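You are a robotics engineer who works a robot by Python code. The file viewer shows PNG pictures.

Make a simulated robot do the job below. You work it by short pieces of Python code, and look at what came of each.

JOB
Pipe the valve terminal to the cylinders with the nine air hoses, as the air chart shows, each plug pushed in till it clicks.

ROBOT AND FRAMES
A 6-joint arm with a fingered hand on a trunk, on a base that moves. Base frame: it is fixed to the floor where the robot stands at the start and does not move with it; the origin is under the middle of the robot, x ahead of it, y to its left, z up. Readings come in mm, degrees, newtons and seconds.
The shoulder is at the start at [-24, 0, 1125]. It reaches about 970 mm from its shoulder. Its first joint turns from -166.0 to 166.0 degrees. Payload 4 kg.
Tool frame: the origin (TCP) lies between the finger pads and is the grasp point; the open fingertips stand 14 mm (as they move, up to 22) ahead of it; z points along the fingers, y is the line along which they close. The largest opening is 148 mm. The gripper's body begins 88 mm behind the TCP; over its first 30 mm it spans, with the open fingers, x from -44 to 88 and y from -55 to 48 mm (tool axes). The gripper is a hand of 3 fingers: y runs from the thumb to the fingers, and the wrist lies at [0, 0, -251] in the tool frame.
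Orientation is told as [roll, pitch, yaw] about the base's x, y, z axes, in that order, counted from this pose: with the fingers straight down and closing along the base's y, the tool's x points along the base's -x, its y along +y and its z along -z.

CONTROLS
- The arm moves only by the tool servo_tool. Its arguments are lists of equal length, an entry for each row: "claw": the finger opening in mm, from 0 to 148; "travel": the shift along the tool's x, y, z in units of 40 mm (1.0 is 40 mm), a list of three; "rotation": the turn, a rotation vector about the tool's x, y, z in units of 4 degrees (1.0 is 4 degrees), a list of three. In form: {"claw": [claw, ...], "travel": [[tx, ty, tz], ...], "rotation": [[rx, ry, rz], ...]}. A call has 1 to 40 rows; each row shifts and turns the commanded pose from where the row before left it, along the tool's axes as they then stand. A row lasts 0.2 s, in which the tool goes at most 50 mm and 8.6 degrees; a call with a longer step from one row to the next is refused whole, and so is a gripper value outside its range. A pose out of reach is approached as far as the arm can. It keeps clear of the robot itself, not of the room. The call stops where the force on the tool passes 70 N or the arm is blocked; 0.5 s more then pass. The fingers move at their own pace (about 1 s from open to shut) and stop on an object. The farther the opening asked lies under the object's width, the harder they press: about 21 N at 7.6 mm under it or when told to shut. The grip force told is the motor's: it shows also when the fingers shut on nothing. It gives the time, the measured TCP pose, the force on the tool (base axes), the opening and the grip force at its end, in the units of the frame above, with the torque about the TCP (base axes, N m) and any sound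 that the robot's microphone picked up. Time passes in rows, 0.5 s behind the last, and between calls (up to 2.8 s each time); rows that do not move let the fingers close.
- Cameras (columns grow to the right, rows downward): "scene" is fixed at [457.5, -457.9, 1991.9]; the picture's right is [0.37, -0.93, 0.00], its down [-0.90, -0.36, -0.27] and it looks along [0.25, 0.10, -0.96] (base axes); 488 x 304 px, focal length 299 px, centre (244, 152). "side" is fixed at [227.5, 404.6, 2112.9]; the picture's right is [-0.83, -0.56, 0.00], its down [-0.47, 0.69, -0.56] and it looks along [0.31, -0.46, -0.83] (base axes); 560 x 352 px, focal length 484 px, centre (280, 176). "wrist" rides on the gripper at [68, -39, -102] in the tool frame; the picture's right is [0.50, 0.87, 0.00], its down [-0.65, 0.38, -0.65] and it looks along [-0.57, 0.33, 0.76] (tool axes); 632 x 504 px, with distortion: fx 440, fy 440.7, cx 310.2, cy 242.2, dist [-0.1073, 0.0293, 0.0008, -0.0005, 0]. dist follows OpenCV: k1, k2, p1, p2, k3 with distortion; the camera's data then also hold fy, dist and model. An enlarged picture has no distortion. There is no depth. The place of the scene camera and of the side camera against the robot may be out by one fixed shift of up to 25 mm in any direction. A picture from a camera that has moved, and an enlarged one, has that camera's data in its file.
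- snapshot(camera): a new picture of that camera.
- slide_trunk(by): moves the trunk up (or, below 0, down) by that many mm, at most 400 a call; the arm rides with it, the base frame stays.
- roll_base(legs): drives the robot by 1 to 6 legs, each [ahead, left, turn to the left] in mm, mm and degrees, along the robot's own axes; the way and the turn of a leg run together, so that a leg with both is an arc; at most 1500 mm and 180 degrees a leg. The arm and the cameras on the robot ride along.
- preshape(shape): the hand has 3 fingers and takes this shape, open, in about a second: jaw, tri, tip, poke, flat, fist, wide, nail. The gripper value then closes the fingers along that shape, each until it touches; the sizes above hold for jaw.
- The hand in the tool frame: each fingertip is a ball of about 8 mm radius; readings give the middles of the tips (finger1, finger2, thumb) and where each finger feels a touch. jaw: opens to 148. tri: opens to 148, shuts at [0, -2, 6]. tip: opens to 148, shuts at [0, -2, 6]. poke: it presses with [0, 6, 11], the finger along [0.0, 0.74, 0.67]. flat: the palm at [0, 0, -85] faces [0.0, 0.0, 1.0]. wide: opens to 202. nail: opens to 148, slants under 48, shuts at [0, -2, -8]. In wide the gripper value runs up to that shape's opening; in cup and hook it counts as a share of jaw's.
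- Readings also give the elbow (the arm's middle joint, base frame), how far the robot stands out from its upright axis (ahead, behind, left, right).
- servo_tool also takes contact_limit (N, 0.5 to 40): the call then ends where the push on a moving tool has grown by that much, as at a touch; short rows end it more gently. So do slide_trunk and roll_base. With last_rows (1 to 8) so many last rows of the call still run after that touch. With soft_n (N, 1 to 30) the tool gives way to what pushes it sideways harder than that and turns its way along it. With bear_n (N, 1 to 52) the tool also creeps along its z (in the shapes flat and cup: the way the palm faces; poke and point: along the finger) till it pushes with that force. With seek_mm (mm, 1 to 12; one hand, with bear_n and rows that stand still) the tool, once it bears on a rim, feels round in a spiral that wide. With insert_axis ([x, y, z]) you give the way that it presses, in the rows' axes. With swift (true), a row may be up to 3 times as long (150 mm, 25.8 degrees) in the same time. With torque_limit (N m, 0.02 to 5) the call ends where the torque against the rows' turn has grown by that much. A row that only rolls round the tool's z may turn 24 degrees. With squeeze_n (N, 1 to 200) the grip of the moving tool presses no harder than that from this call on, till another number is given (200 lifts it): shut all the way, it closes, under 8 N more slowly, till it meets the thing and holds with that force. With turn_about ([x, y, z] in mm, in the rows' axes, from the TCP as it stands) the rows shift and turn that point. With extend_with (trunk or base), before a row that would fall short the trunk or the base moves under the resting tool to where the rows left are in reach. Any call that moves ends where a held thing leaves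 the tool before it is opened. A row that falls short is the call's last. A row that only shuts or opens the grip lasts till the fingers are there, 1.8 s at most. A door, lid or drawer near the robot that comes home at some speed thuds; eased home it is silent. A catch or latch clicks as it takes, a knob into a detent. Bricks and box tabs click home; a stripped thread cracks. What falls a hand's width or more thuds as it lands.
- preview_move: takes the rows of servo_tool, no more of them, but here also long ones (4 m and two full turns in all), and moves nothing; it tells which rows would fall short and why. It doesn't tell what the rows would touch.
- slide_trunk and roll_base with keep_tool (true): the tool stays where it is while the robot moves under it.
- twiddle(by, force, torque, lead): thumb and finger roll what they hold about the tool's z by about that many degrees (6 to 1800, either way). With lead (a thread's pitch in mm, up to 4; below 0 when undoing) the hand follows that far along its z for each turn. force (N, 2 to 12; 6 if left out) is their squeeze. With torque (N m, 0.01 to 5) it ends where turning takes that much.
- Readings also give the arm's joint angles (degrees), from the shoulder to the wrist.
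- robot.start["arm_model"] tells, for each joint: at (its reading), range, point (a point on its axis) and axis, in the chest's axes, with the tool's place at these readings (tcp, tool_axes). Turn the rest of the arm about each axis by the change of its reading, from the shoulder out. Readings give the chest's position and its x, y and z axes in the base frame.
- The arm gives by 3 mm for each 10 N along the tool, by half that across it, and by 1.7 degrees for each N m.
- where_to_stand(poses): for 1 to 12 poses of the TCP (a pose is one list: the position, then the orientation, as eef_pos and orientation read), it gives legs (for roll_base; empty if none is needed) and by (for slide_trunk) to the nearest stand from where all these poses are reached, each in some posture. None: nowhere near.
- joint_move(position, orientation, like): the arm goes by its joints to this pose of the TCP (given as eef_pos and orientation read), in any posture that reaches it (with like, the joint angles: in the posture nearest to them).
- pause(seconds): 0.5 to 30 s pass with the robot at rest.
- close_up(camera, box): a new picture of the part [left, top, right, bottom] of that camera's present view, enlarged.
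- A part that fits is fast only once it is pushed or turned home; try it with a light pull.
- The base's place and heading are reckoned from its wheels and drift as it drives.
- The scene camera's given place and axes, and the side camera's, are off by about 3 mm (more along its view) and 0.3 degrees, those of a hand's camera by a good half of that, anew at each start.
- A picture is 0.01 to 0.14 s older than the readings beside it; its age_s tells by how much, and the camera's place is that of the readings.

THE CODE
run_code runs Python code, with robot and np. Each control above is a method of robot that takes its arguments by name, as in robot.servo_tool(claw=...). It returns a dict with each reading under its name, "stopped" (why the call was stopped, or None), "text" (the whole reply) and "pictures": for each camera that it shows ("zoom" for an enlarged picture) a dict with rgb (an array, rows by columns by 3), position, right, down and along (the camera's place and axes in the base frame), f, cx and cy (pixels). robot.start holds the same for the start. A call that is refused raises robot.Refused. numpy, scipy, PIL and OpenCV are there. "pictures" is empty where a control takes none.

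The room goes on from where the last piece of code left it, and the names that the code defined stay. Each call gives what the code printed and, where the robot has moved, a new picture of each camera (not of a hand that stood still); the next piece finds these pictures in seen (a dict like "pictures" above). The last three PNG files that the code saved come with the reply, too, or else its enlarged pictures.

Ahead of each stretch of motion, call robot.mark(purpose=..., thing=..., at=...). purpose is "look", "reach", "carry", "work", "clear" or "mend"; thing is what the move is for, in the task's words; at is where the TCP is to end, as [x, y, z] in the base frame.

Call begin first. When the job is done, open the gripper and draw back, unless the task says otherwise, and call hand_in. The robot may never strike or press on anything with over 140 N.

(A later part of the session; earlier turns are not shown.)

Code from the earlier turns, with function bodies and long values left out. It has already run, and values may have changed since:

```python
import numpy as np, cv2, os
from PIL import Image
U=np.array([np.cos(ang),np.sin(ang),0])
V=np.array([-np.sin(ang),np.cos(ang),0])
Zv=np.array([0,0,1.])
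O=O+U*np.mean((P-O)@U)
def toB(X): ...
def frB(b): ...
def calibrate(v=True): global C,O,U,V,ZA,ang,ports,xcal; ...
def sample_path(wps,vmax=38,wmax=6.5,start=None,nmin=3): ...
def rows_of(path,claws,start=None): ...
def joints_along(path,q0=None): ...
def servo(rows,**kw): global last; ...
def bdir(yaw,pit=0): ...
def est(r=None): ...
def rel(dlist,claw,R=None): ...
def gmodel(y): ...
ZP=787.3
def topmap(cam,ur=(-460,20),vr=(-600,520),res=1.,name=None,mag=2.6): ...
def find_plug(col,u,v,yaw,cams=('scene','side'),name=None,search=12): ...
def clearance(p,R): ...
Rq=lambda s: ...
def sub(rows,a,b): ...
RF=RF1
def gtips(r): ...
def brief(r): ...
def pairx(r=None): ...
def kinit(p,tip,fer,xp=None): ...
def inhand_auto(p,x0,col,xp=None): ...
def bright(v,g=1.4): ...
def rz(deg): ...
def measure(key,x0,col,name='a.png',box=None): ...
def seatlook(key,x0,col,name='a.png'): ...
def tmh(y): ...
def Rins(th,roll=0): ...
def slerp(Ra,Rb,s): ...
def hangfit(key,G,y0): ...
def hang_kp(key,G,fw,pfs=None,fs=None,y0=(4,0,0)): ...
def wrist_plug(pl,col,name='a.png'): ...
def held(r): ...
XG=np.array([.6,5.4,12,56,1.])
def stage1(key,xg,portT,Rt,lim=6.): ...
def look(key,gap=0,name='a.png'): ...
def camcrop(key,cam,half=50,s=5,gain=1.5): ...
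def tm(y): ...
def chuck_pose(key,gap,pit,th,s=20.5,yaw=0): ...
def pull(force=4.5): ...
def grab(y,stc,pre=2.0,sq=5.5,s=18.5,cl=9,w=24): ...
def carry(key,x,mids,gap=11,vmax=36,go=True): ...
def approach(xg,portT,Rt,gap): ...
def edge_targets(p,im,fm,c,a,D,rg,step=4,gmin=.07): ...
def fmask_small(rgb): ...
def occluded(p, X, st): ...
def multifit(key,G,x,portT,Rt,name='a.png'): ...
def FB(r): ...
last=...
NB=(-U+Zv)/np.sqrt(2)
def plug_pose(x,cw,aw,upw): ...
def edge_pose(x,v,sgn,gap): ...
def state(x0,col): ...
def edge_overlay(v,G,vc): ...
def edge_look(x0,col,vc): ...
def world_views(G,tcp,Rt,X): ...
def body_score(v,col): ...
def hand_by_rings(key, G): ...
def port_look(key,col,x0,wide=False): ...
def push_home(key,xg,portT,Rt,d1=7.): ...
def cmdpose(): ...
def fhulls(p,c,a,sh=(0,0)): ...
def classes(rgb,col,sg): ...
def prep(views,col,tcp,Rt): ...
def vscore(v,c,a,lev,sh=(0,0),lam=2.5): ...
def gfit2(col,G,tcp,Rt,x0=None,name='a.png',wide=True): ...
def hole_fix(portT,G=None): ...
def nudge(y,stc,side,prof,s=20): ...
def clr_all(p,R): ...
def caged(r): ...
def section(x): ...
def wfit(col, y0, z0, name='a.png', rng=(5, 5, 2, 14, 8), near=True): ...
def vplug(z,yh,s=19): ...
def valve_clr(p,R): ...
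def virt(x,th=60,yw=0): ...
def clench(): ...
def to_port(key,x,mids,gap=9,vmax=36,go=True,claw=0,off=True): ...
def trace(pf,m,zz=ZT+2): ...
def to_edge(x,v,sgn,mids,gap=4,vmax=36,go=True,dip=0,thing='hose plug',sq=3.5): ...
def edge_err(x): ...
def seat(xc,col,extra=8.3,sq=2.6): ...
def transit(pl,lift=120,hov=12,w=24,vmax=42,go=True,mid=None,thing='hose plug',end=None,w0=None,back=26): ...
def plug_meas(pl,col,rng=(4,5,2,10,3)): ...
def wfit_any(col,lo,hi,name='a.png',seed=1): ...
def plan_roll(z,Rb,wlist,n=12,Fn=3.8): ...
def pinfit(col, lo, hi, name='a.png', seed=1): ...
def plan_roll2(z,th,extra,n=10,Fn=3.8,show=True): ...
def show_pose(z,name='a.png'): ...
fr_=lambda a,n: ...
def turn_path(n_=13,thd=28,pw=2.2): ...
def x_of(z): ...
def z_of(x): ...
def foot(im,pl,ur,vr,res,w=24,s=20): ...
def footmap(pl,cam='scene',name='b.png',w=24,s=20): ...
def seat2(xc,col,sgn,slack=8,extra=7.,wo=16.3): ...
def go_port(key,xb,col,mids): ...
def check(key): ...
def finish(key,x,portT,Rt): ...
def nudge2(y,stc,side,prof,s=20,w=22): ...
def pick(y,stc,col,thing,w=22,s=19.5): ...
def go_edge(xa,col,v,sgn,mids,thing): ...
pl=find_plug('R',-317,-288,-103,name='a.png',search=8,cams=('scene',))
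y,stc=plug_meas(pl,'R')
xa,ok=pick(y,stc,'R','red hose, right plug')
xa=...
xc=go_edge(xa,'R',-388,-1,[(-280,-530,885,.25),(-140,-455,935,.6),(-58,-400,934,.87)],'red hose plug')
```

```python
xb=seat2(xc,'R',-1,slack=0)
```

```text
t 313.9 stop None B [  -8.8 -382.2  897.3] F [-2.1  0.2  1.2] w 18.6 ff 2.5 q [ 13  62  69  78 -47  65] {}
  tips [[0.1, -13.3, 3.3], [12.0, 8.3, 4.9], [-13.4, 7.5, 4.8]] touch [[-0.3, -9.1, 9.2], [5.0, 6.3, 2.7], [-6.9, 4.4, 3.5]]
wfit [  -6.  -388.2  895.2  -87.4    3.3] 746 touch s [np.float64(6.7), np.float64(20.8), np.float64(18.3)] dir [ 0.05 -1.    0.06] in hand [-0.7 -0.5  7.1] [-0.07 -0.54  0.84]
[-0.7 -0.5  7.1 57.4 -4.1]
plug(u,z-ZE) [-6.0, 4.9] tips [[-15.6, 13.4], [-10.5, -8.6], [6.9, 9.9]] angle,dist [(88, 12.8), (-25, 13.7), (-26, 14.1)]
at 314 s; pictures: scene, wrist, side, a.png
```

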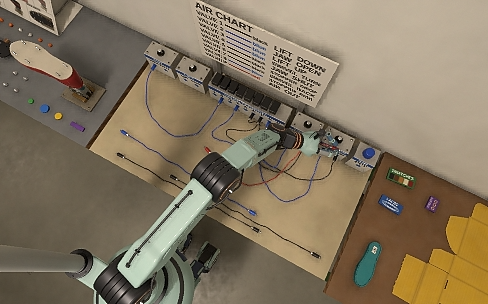

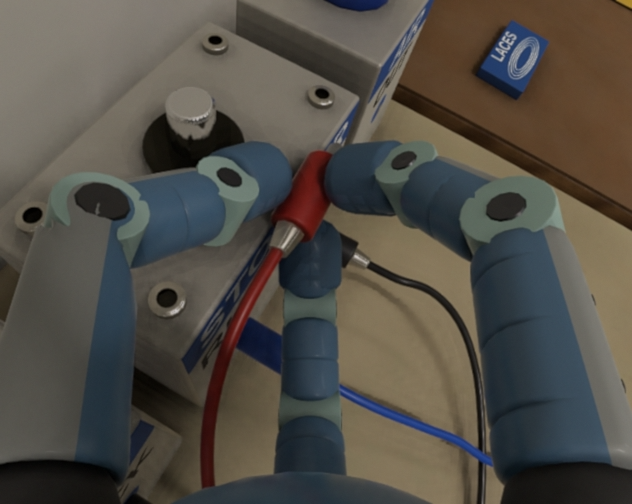

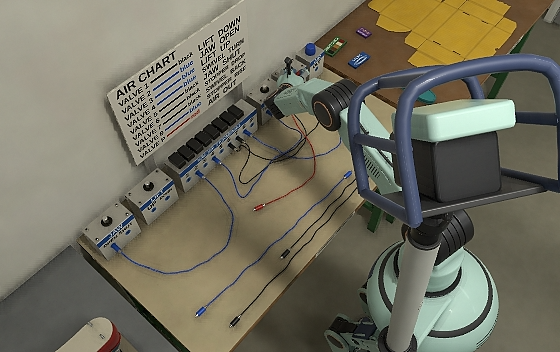

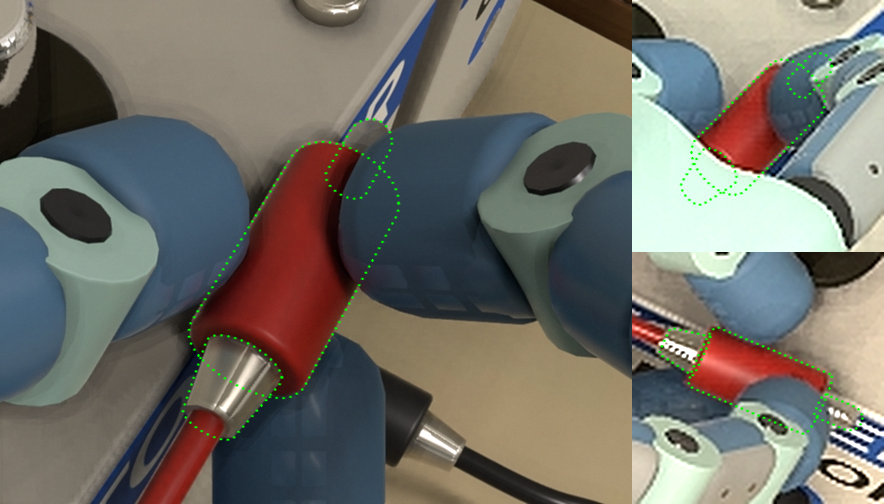

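```python
x,portT,Rt=go_port('P',xb,'R',[(-44,-368,914,.12),(-80,-240,897,.6),(-70,-162,866,.9)])
```

```text
t 314.9 stop None B [  -9.9 -380.9  897.2] F [-2.1 -1.8  3.6] w 17.1 ff 15.7 q [ 13  62  69  78 -48  65] {}
  tips [[-0.4, -12.3, 3.6], [12.3, 4.2, 3.8], [-10.8, 6.6, 4.1]] touch [[-0.3, -9.7, 8.4], [5.9, 3.9, 3.3], [-6.2, 5.9, 4.0]]
17 jmin [ 13.  51.  69. -14. -71.  63.   0.] jmax [ 14.  62. 116.  78. -48.  84.   0.] dq [ 1.  4.  9. 12.  4.  6.  0.] clear [-10, -10, -10, -9, 10, 25, 35, 41, 47, 53, 57, 60, 60, 54, 43, 25, 17] 28 valves 29
t 318.9 stop None B [ -36.3 -148.9  836.2] F [-0.7 -0.5 -0.5] w 16.4 ff 14.7 q [ 14  58 106 -14 -64  64] {}
  tips [[-1.4, -10.8, 2.9], [11.1, 5.5, 4.1], [-12.2, 7.1, 5.3]] touch [[0.1, -5.2, 4.7], [6.2, 5.0, 2.3], [-6.4, 5.4, 4.7]]
rings []
gfit2 [-0.5  0.5  6.9 68.8 -2.1] z [-0.4  0.2  3.2 68.8 -2.1  0.2  1.  -0.4 -0.1] score 516 finger s [12.6, 17.9, 16.5] tip [-1.3 -7.6 27.7]
port-tip [ 7.65  0.06 -4.71] dir [1.   0.   0.06]
hole off [0.8  0.16] axes [5.5 7.5]
plug(u,z-ZE) [-29.9, -57.6] tips [[-30.3, -45.7], [-34.6, -61.4], [-33.1, -63.5]] angle,dist [(85, 12.0), (-17, 12.0), (-26, 13.1)]
at 319 s; pictures: scene, wrist, side, a.png
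```

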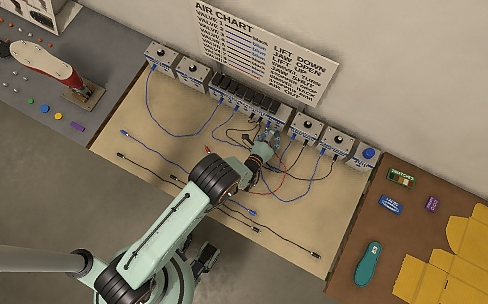

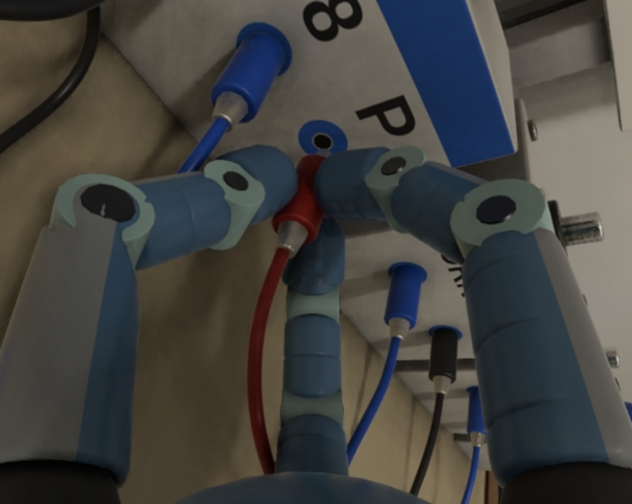

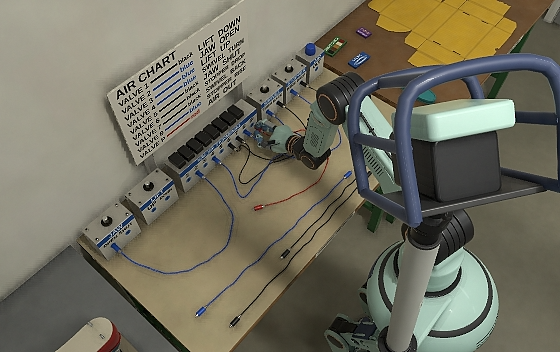

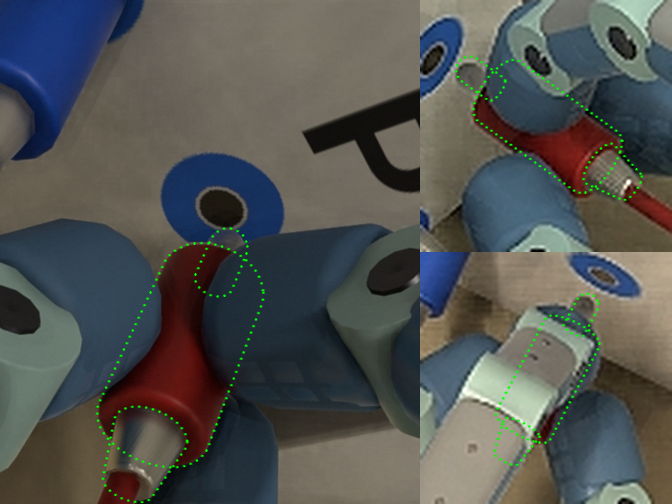

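```python
p=est()[0]-(U*.6+V*.5+Zv*1.7);portT=hole_fix(Rt.T@(ports['P']-p));c,a,D=gmodel(x);print(toB(O+Rt@(portT-c-a*22.35)).round(1))
finish('P',x,portT,Rt)
```

```text
hole off [-0.56  1.44] axes [5.5 7.5]
[ 7.  -0.1 -3.7]
t 320.6 stop None B [ -26.7 -148.5  836.1] F [-6.4 -1.1  1.8] w 17.1 ff 21.1 q [ 14  57 104 -14 -57  65] {}
  tips [[-1.4, -10.8, 2.9], [11.1, 5.5, 4.1], [-11.4, 5.9, 3.7]] touch [[-0.1, -5.7, 6.1], [6.7, 3.6, 3.7], [-7.1, 5.4, 3.6]]
t 321.5 stop None B [ -23.2 -148.2  835.7] F [-15.4  -0.8   1.4] w 17.1 ff 20.8 q [ 14  57 103 -14 -56  65] {}
  tips [[0.9, -9.4, 2.7], [11.1, 5.5, 4.1], [-11.4, 5.9, 3.7]] touch [[0.3, -4.5, 4.2], [6.1, 4.2, 3.0], [-7.3, 5.8, 3.9]]
t 322.4 stop None B [ -18.7 -148.2  835.5] F [-15.3   0.4   1.3] w 17.1 ff 20.8 q [ 14  57 102 -15 -56  65] {'heard': 'snap'}
  tips [[-0.4, -9.0, 3.2], [11.1, 5.5, 4.1], [-11.4, 5.9, 3.7]] touch [[-0.1, -4.0, 5.7], [5.8, 4.2, 2.6], [-6.9, 6.5, 4.1]]
t 323.7 stop None B [ -20.3 -148.6  836.1] F [ 5.2  1.  -0.5] w 15.5 ff 20.9 q [ 14  57 103 -14 -57  65] {}
  tips [[-0.4, -9.0, 3.2], [11.1, 5.5, 4.1], [-11.6, 6.6, 5.1]] touch [[-0.4, -4.4, 5.3], [6.6, 4.3, 3.0], [-7.6, 5.5, 3.0]]
pull 5.2 True
at 324 s; pictures: scene, wrist, side, a.png, b.png, c.png
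```

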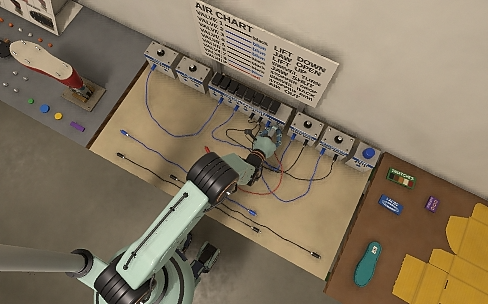

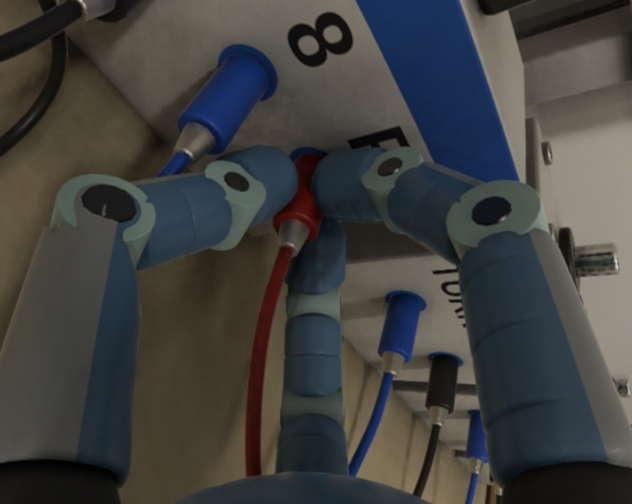

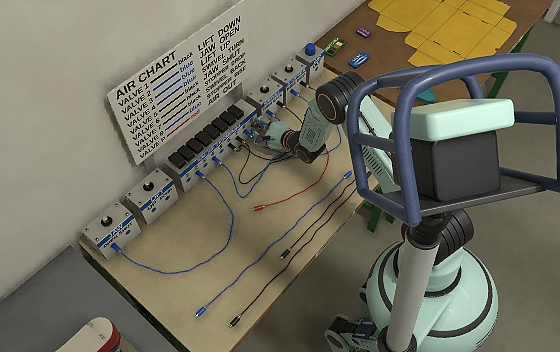

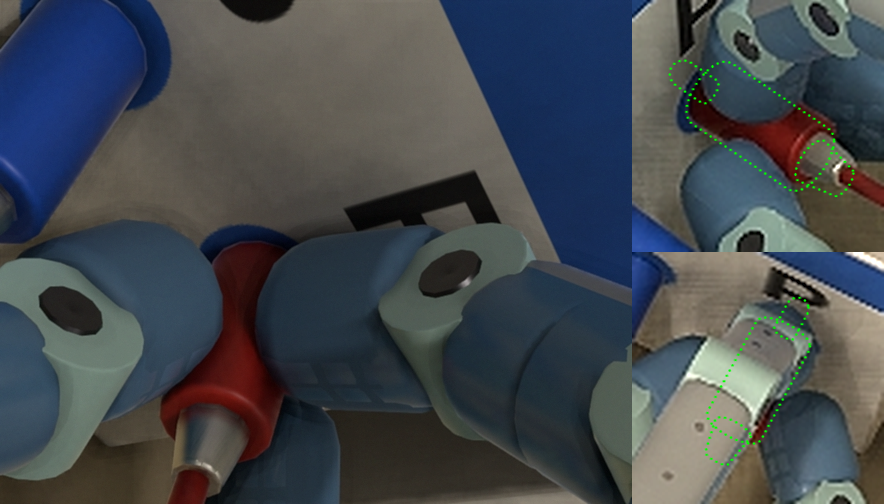

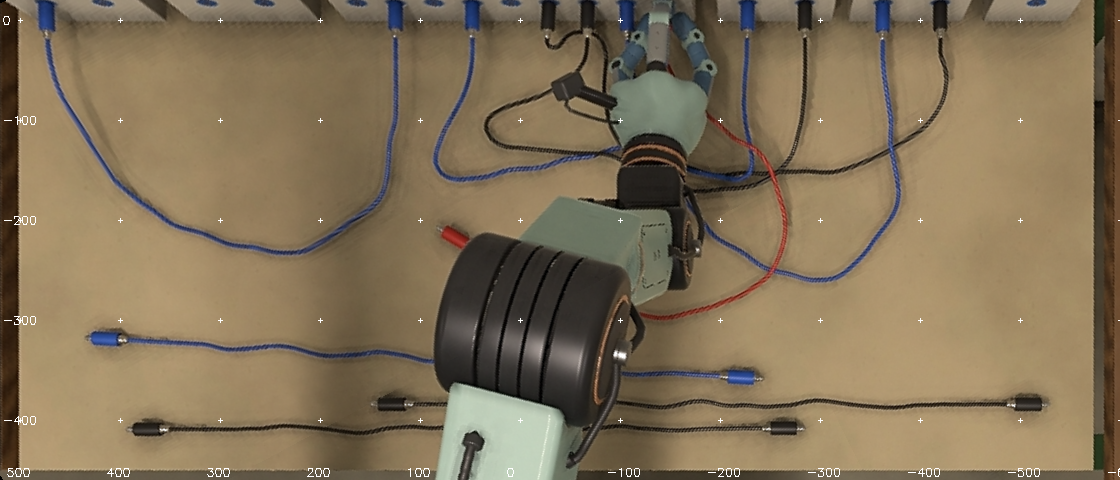

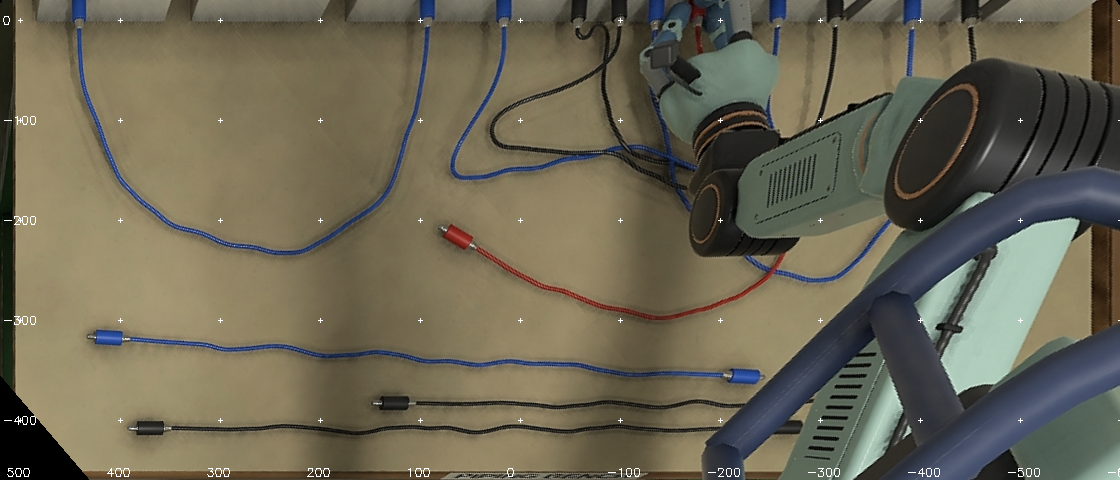

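```python
pl=find_plug('R',-216,62,58,name='b.png',search=8)
robot.mark(purpose='clear',thing='hose plug in port P',at=(est()[0]-U*30).tolist())
r=transit(pl,hov=13,w=23,w0=21,back=32,thing='red hose, left plug')
y,stc=plug_meas(pl,'R')
```

```text
scene [-217.9   64.3   60.1] fill 0.79 edge [-218.6   63.1   58.8] [0.43, 0.46, None] [5, 19, 0]
side [-218.6   64.1   59.3] fill 0.87 edge [-218.7   63.8   59. ] [1.02, 0.26, 0.23] [6, 27, 6]
13 jmin [ 14.  41. 103. -76. -61.  64.   0.] jmax [ 21.  57. 123. -15. -56.  71.   0.] dq [ 2.  7.  6. 11.  3.  3.  0.] clear 45 78
t 326.8 stop None B [-222.3   60.   816.4] F [ 0.8  0.2 -0.8] w 23.6 ff 0.0 q [ 14  49 120 -75 -56  64] {}
  tips [[-0.4, -18.8, 6.0], [17.4, 9.9, 6.2], [-17.6, 9.8, 5.5]] touch []
[-221.8   60.4  815.6] [-222.7   56.8  813. ]
wfit [-218.3   64.1  786.8   59.8    0.9] 516
at 327 s; pictures: scene, wrist, side, b.png, a.png
```

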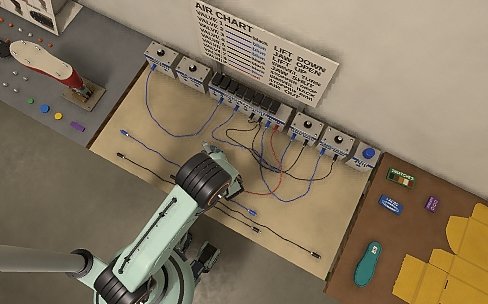

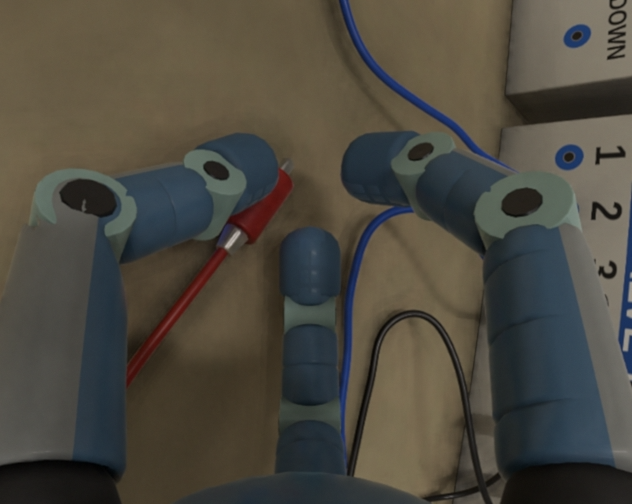

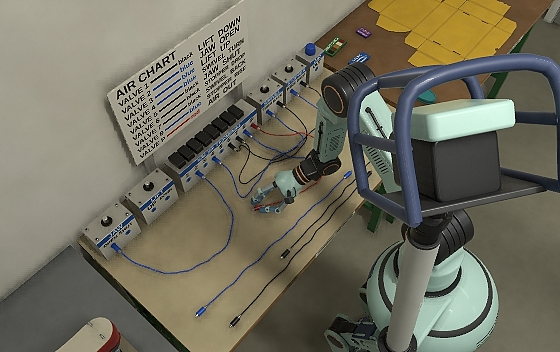

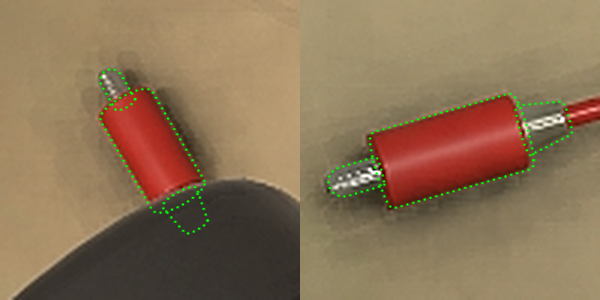

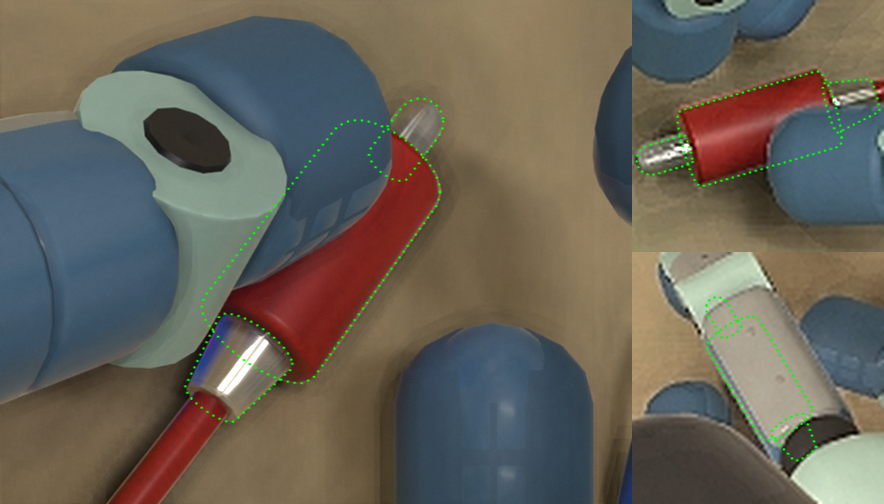

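```python
xa,ok=pick(y,stc,'R','red hose, left plug',w=23,s=20.5)
mids=[(-210,20,890,.14),(-175,-150,925,.5),(-100,-310,938,.8),(-56,-375,934,.92)]
to_edge(virt(xa,58,0),-390,-1,mids,go=False)
p0,Ra=est();pt,Rt=edge_pose(virt(xa,58,0),-390,-1,4)
for f in (.2,.4,.6,.8): 
    Rq=slerp(Ra,Rt,f);print(toB(O+Rq@gmodel(xa)[1]).round(2),toB(O+Rq@RF@[1,0,0.]).round(2))
```

```text
t 328.5 stop stopped in row 4: the force on the tool changed by as much as was asked; the commanded pose now lies on the row's line, as far along as the tool got B [-223.4   53.3  799.4] F [ 0.5 -0.3  2.9] w 21.4 ff 0.1 q [ 15  52 118 -77 -57  63] {'stopped in row 4': "the force on the tool changed by as much as was asked; the commanded pose now lies on the row's line, as far along as the tool got"}
  tips [[-0.4, -18.8, 6.0], [16.2, 9.0, 6.1], [-15.3, 9.7, 6.5]] touch [None, [20.0, 16.3, 10.9], [-14.4, 15.1, 15.4]]
t 329.6 stop None B [-224.7   53.4  797.7] F [-0.9  0.4  2.9] w 20.2 ff 3.9 q [ 15  52 118 -77 -58  63] {}
  tips [[-0.9, -13.0, 4.0], [13.5, 6.5, 3.9], [-13.4, 7.5, 4.2]] touch [None, [7.6, 7.7, 4.6], [-9.7, 10.1, 10.3]]
inhand [ 0.28  1.75 14.71 57.13  0.67] sd [0.25 0.18 0.45 0.5  0.38] [0.51, 0.56, 0.47] [13, 41, 22] tip [  0.54 -10.37  33.47]
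  pair up 1.4 s 24.8; third up 18.2 s 14.0
plug(u,z-ZE) [-219.0, -102.2] tips [[-220.3, -84.0], [-213.4, -100.2], [-236.8, -101.2]] angle,dist [(87, 18.2), (7, 13.5), (4, 13.6)]
pinch ok False
23 jmin [ 13.  41.  71. -78. -84.  64.   0.] jmax [ 22.  60. 137.  77. -47.  96.   0.] dq [ 2.  5. 11. 15.  6. 10.  0.] clear [83, 65, 44, 16, -8, -10] valves 76
[0.85 0.5  0.17] [ 0.53 -0.84 -0.1 ]
[0.96 0.   0.28] [ 0.09 -0.96 -0.26]
[ 0.82 -0.5   0.28] [-0.34 -0.83 -0.45]
[ 0.46 -0.87  0.18] [-0.63 -0.47 -0.62]
at 330 s; pictures: scene, wrist, side, b.png
```

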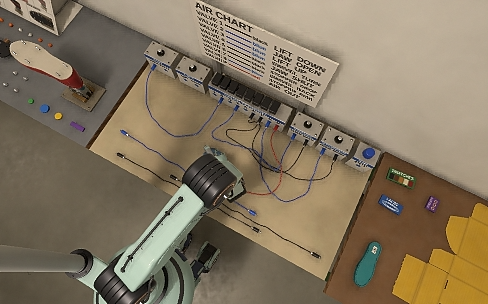

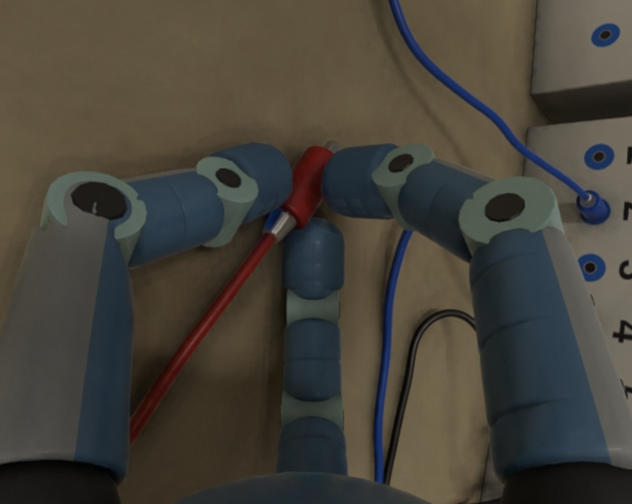

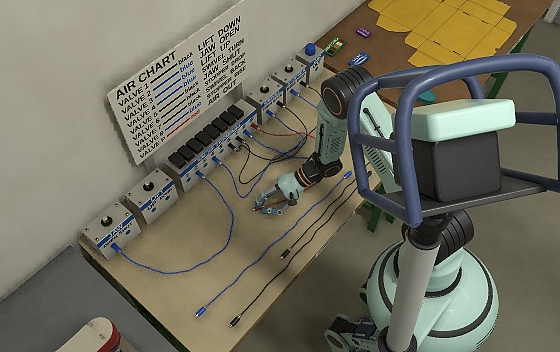

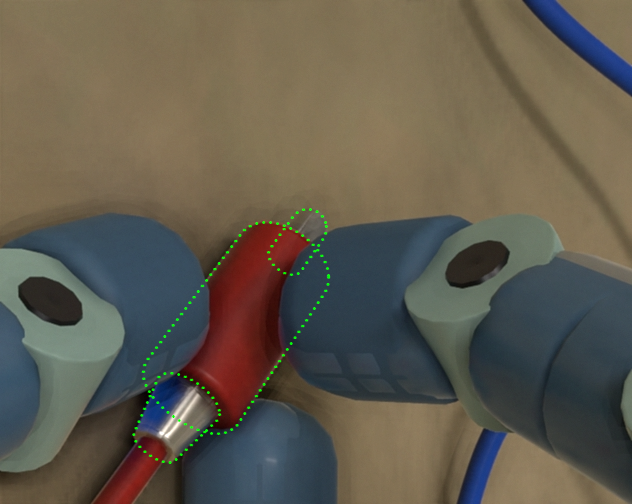

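```python
a=bdir(y[2]);robot.mark(purpose='mend',thing='red hose, left plug (pinch further forward)',at=(est()[0]+a*4).tolist())
r=servo(rel([Zv*3,a*4.2,-Zv*2.2+a*.3,-Zv*.8,[0,0,0]],[21,21,15,9,9]),squeeze_n=4)
xa,v=state(XG,'R');Image.fromarray(v).save('b.png');section(xa)
```

```text
t 331.0 stop None B [-220.8   57.6  798.6] F [ 0.4 -0.4 -0.4] w 19.0 ff 3.9 q [ 14  52 118 -76 -57  64] {}
  tips [[-0.1, -10.8, 2.8], [13.3, 6.8, 3.7], [-12.9, 7.4, 5.3]] touch [None, [6.7, 7.9, 5.5], [-6.7, 8.4, 5.1]]
inhand [ 0.43  2.22 15.84 57.4  -0.03] sd [0.27 0.19 0.47 0.51 0.38] [0.55, 0.49, 0.42] [17, 37, 23] tip [ 0.42 -9.81 34.66]
  pair up 2.0 s 25.2; third up 18.0 s 17.0
plug(u,z-ZE) [-214.5, -102.3] tips [[-216.8, -84.2], [-209.7, -99.3], [-231.9, -100.7]] angle,dist [(88, 18.0), (12, 13.1), (5, 13.4)]
at 331 s; pictures: scene, wrist, side, b.png
```

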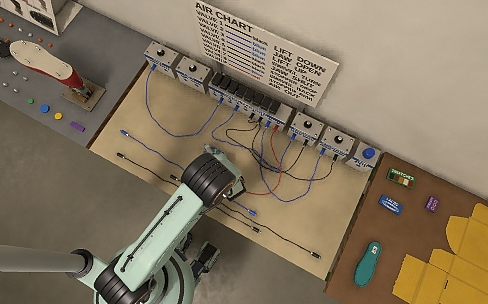

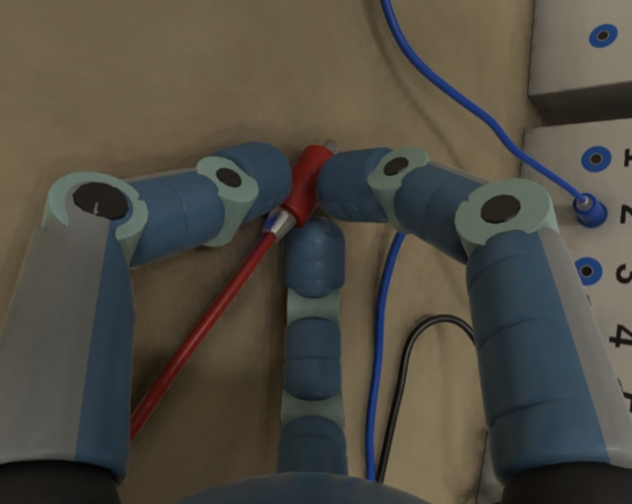

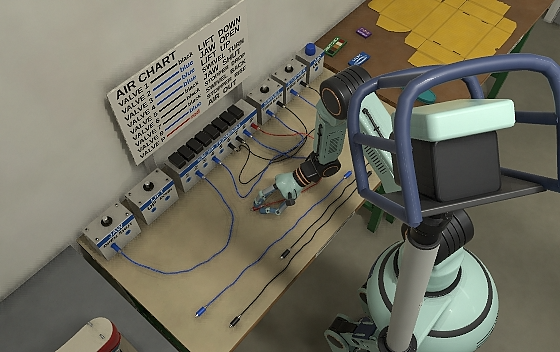

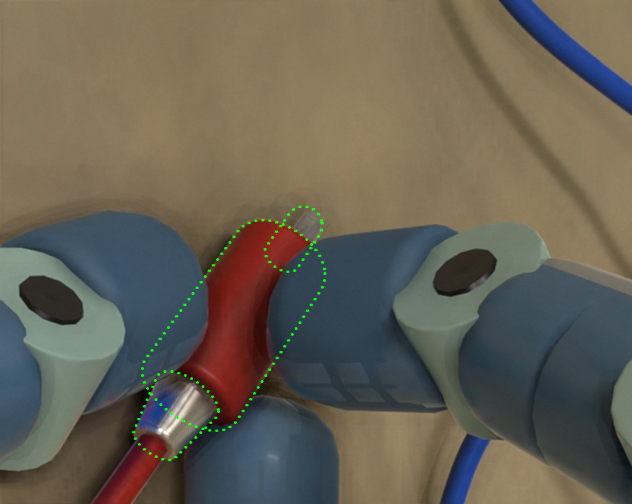

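```python
r=servo(rel([Zv*1.5,Zv*1.5,a*2.5,a*2.5],[26]*4))
y,stc=plug_meas(z_of(xa)[[0,1,3]]-[2,4,0],'R',rng=(6,7,2,10,3))
p,R=est();print('s now',13-(p+R@np.mean(last['fingertips'][1:],0)-frB([y[0],y[1],ZP]))@bdir(y[2]))
```

```text
t 332.3 stop None B [-218.9   61.2  800.5] F [0.4 0.6 1.3] w 25.8 ff 0.1 q [ 14  52 118 -76 -57  64] {}
  tips [[-0.4, -20.0, 6.5], [18.7, 9.3, 5.3], [-17.4, 10.3, 5.4]] touch []
wfit [-213.6   67.   787.    60.1    1.1] 786
s now 21.191059409173533
at 332 s; pictures: scene, wrist, side, a.png
```

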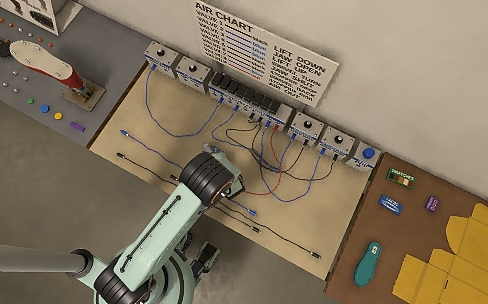

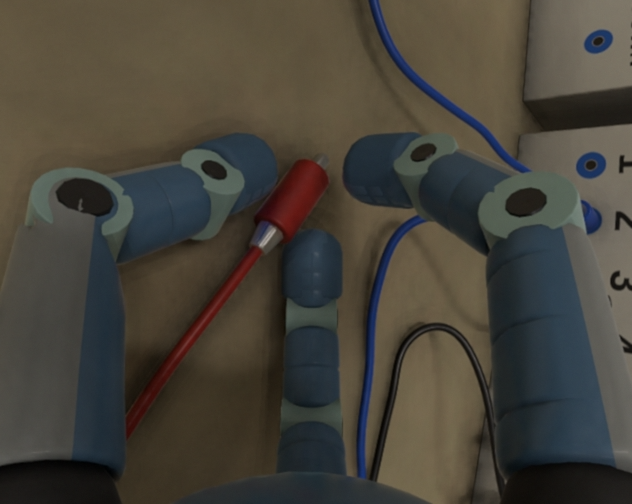

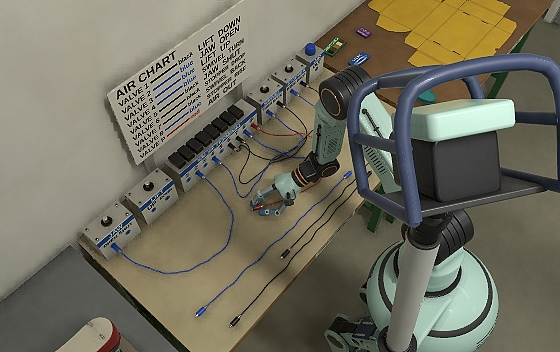

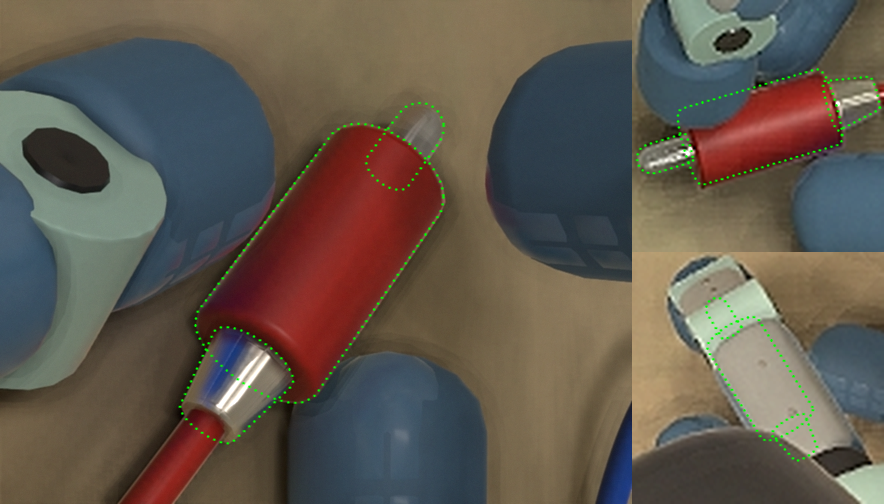

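```python
import inspect
xa,ok=pick(y,stc,'R','red hose, left plug',w=26,s=18.2)
```

```text
t 333.9 stop stopped in row 4: the force on the tool changed by as much as was asked; the commanded pose now lies on the row's line, as far along as the tool got B [-217.    59.7  800.5] F [ 0.4 -1.3  3. ] w 25.8 ff 0.1 q [ 13  52 117 -76 -57  64] {'stopped in row 4': "the force on the tool changed by as much as was asked; the commanded pose now lies on the row's line, as far along as the tool got"}
  tips [[1.0, -21.3, 6.1], [18.6, 9.6, 6.4], [-17.4, 10.3, 5.4]] touch [None, None, [-15.2, 14.8, 15.2]]
t 334.9 stop None B [-217.1   61.1  798. ] F [-0.3  0.   1.7] w 14.4 ff 3.9 q [ 13  52 117 -76 -57  64] {}
  tips [[0.2, -11.1, 5.0], [14.5, 6.4, 6.6], [-11.7, 7.1, 5.2]] touch [None, [8.3, 7.7, 6.4], [-7.0, 9.2, 9.3]]
inhand [ 1.49  5.47 11.28 55.38 -1.34] sd [0.26 0.19 0.42 0.64 0.44] [0.25, 0.08, 0.13] [12, 36, 24] tip [ 0.96 -7.21 29.66]
  pair up 2.0 s 18.2; third up 17.2 s 8.8
plug(u,z-ZE) [-212.2, -103.2] tips [[-211.3, -86.0], [-203.1, -101.3], [-226.6, -101.2]] angle,dist [(85, 17.2), (9, 13.1), (8, 13.5)]
pinch ok True
at 335 s; pictures: scene, wrist, side, b.png
```

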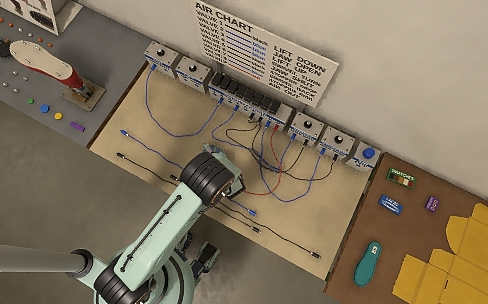

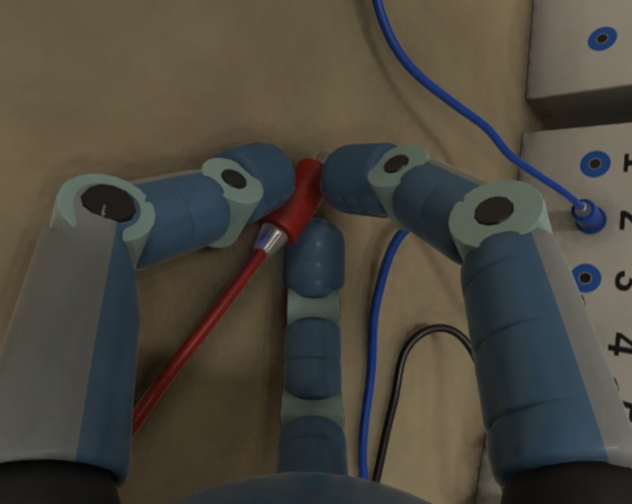

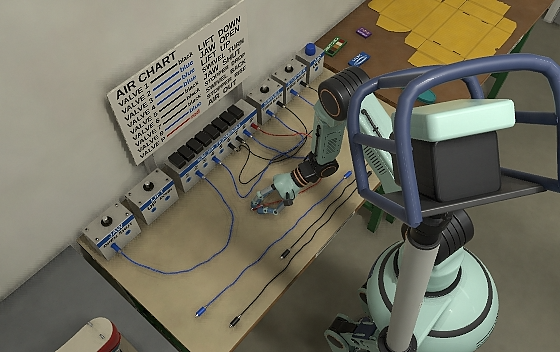

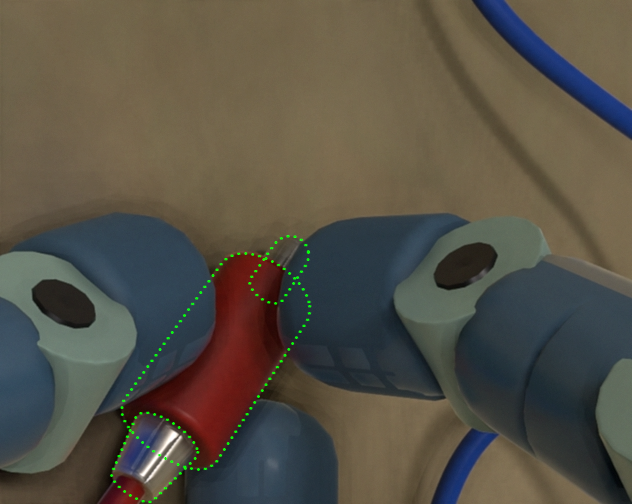

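```python
mids=[(-210,20,890,.14),(-175,-150,925,.5),(-100,-310,938,.8),(-56,-375,934,.92)]
xc=go_edge(xa,'R',-390,-1,mids,'red hose plug')
```

```text
23 jmin [ 13.  41.  71. -77. -84.  65.   0.] jmax [ 22.  60. 137.  77. -47.  96.   0.] dq [ 2.  5. 11. 15.  6. 10.  0.] clear [84, 65, 44, 17, -5, -10] valves 80
t 339.9 stop None B [ -14.7 -383.5  907.8] F [-0.2 -0.   0.2] w 12.6 ff 2.3 q [ 14  60  71  78 -47  65] {}
  tips [[-0.1, -8.0, 3.3], [13.4, 6.7, 6.0], [-12.4, 6.7, 6.0]] touch [None, [8.1, 7.4, 6.4], [-6.3, 7.8, 6.4]]
[ -14.2 -383.8  907.8] [ -14.6 -383.3  907.1]
inhand [ 1.33  5.62 12.32 54.2  -1.09] sd [0.25 0.19 0.42 0.61 0.4 ] [0.22, 0.42, 0.3] [11, 23, 25] tip [ 0.91 -7.44 30.43]
  pair up 2.8 s 18.7; third up 16.3 s 12.3
gap 4.3 lat 0.9 dir [-0.03 -1.    0.06]
plug(u,z-ZE) [-7.2, 8.5] tips [[-17.7, 21.2], [-17.5, 1.8], [0.9, 19.9]] angle,dist [(84, 16.4), (14, 12.3), (11, 14.1)]
[3.9 0.8 2.8]
at 340 s; pictures: scene, wrist, side, a.png
```

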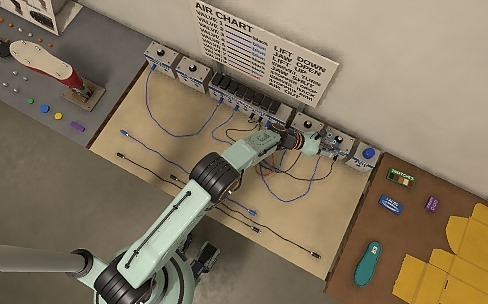

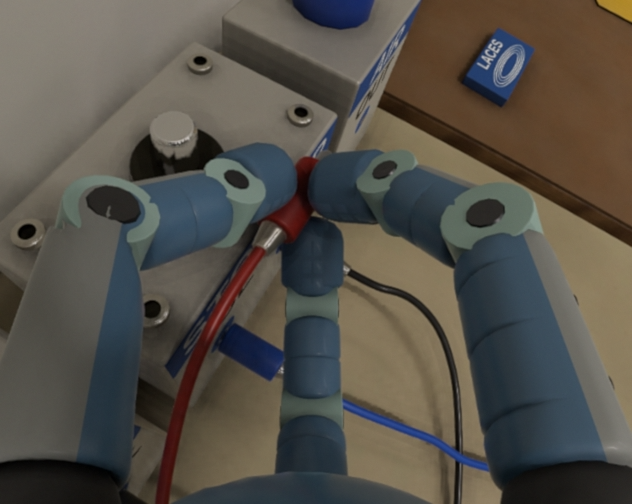

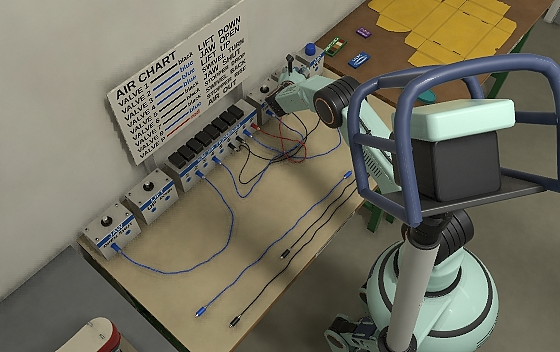

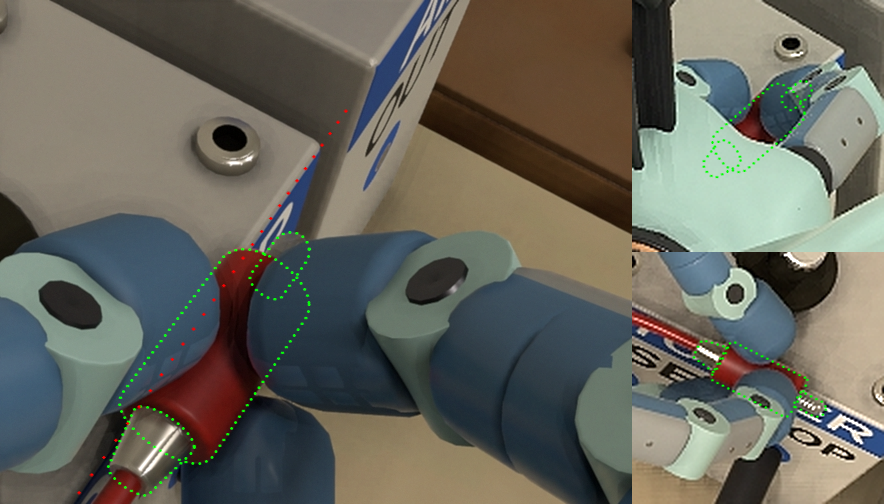

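```python
xb=seat2(xc,'R',-1,slack=0)
```

```text
t 341.7 stop None B [  -4.2 -382.3  899.9] F [-0.5  0.1  2.6] w 17.0 ff 2.4 q [ 13  62  68  79 -47  64] {}
  tips [[-0.7, -14.0, 5.1], [13.5, 6.8, 4.6], [-13.2, 8.0, 5.1]] touch [[-0.8, -8.3, 7.2], [6.9, 5.4, 2.9], [-6.1, 5.5, 4.8]]
wfit [  -1.7 -391.3  896.7  -86.3    1.6] 628 touch s [np.float64(12.0), np.float64(23.1), np.float64(20.7)] dir [ 0.06 -1.    0.03] in hand [ 0.  -1.8  9.9] [-0.07 -0.51  0.86]
[ 0.  -1.8  9.9 59.4 -3.8]
plug(u,z-ZE) [-1.7, 6.4] tips [[-10.3, 16.2], [-8.2, -6.3], [11.7, 11.7]] angle,dist [(85, 13.0), (-18, 13.8), (-26, 15.0)]
at 342 s; pictures: scene, wrist, side, a.png
```

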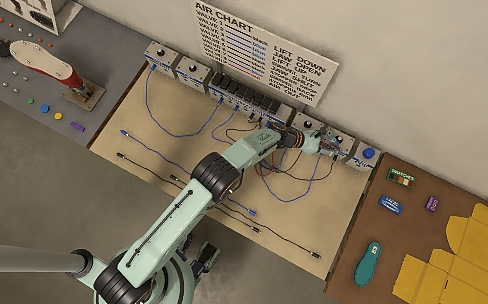

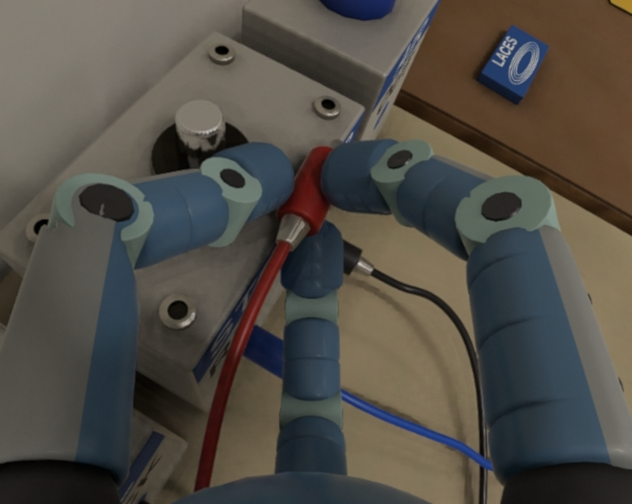

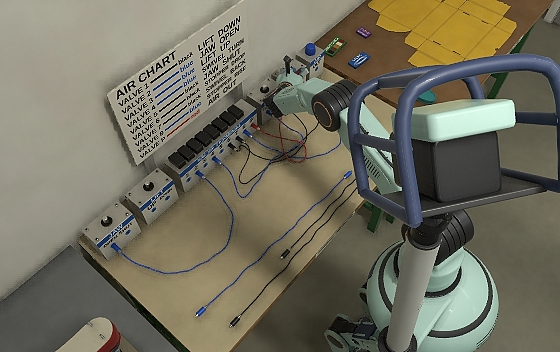

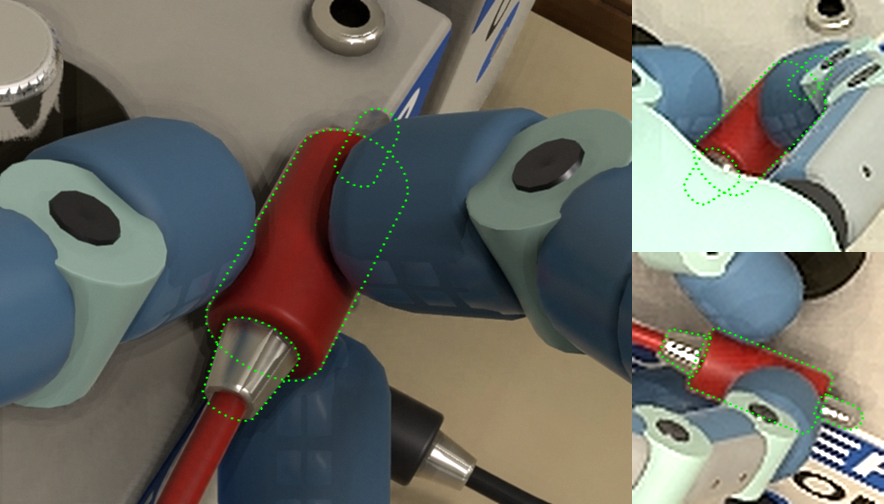

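```python
robot.mark(purpose='work',thing='red hose plug (seat it in the fingers)',at=(est()[0]-NB*1.6).tolist())
r=servo(rel([-NB*.9,-NB*.7,[0,0,0],[0,0,0]],[17.5,17.5,9,9]),squeeze_n=2.5)
z0=z_of(np.array([.3,-2,9.5,57,0]));z1=wfit_any('R',z0-[5,6,5,13,12],z0+[5,6,5,13,12]);xb=x_of(z1);print(xb.round(1));section(xb)
```

```text
t 342.9 stop None B [  -4.1 -382.1  898.2] F [-0.9  0.2  1.3] w 17.1 ff 2.4 q [ 13  62  67  79 -47  64] {}
  tips [[0.6, -13.8, 5.0], [12.8, 5.8, 4.3], [-13.2, 8.0, 5.1]] touch [[-1.4, -9.5, 7.2], [7.3, 8.9, 12.3], [-6.1, 4.0, 5.3]]
wfit [   0.8 -393.8  894.2  -71.7   15.3] 609 touch s [np.float64(13.4), np.float64(21.4), np.float64(19.3)] dir [ 0.3  -0.92  0.26] in hand [-0.8 -1.2 12.8] [-0.4  -0.47  0.79]
[ -0.8  -1.2  12.8  59.4 -23.4]
plug(u,z-ZE) [0.8, 3.9] tips [[-10.7, 13.4], [-8.0, -6.7], [12.1, 9.9]] angle,dist [(81, 14.9), (2, 8.4), (-27, 16.3)]
at 343 s; pictures: scene, wrist, side, a.png
```

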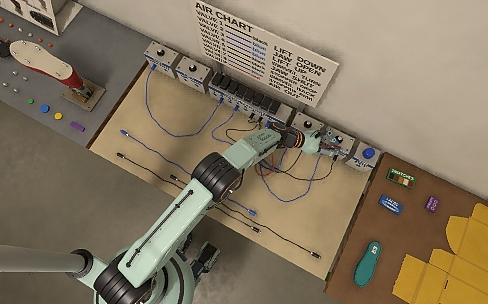

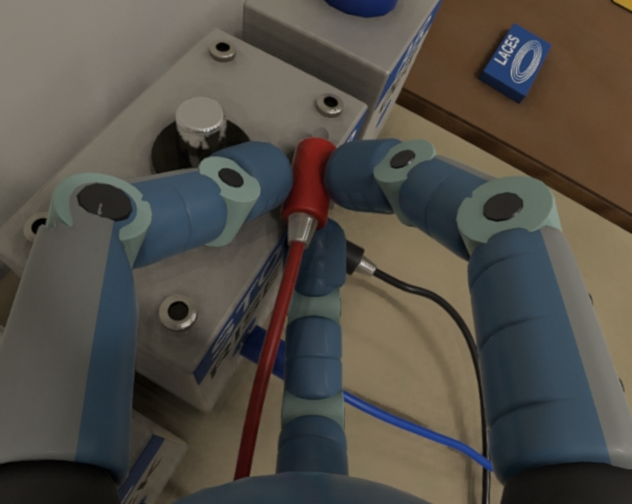

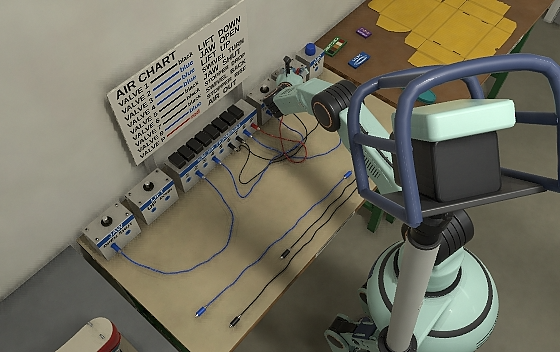

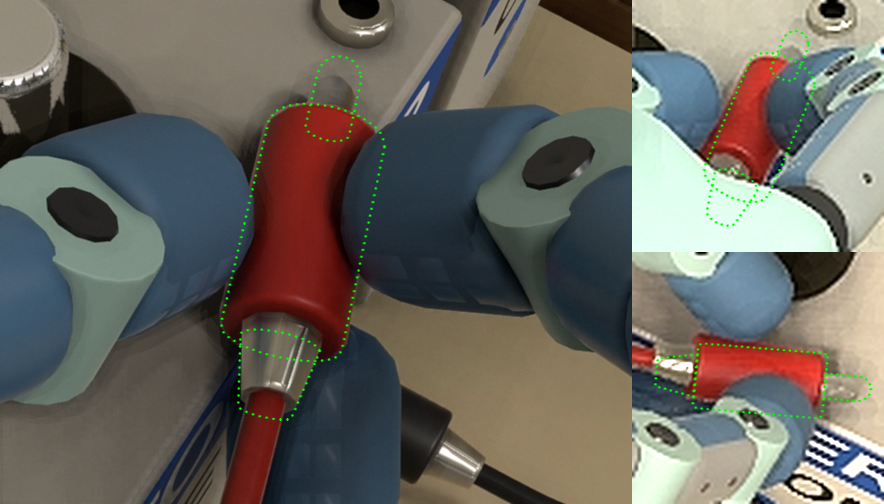

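```python
z1b=wfit_any('R',z1-[7,7,7,25,20],z1+[7,7,7,25,20]);xb=x_of(z1b);print(xb.round(1));section(xb)
```

```text
wfit [   0.8 -393.7  894.4  -71.6   15.5] 610 touch s [np.float64(13.3), np.float64(21.4), np.float64(19.2)] dir [ 0.3  -0.91  0.27] in hand [-1.  -1.3 12.6] [-0.4  -0.47  0.79]
[ -1.   -1.3  12.6  59.3 -23.7]
plug(u,z-ZE) [0.8, 4.1] tips [[-10.7, 13.4], [-8.0, -6.7], [12.1, 9.9]] angle,dist [(82, 14.7), (1, 8.5), (-28, 16.2)]
at 343 s; pictures: a.png
```

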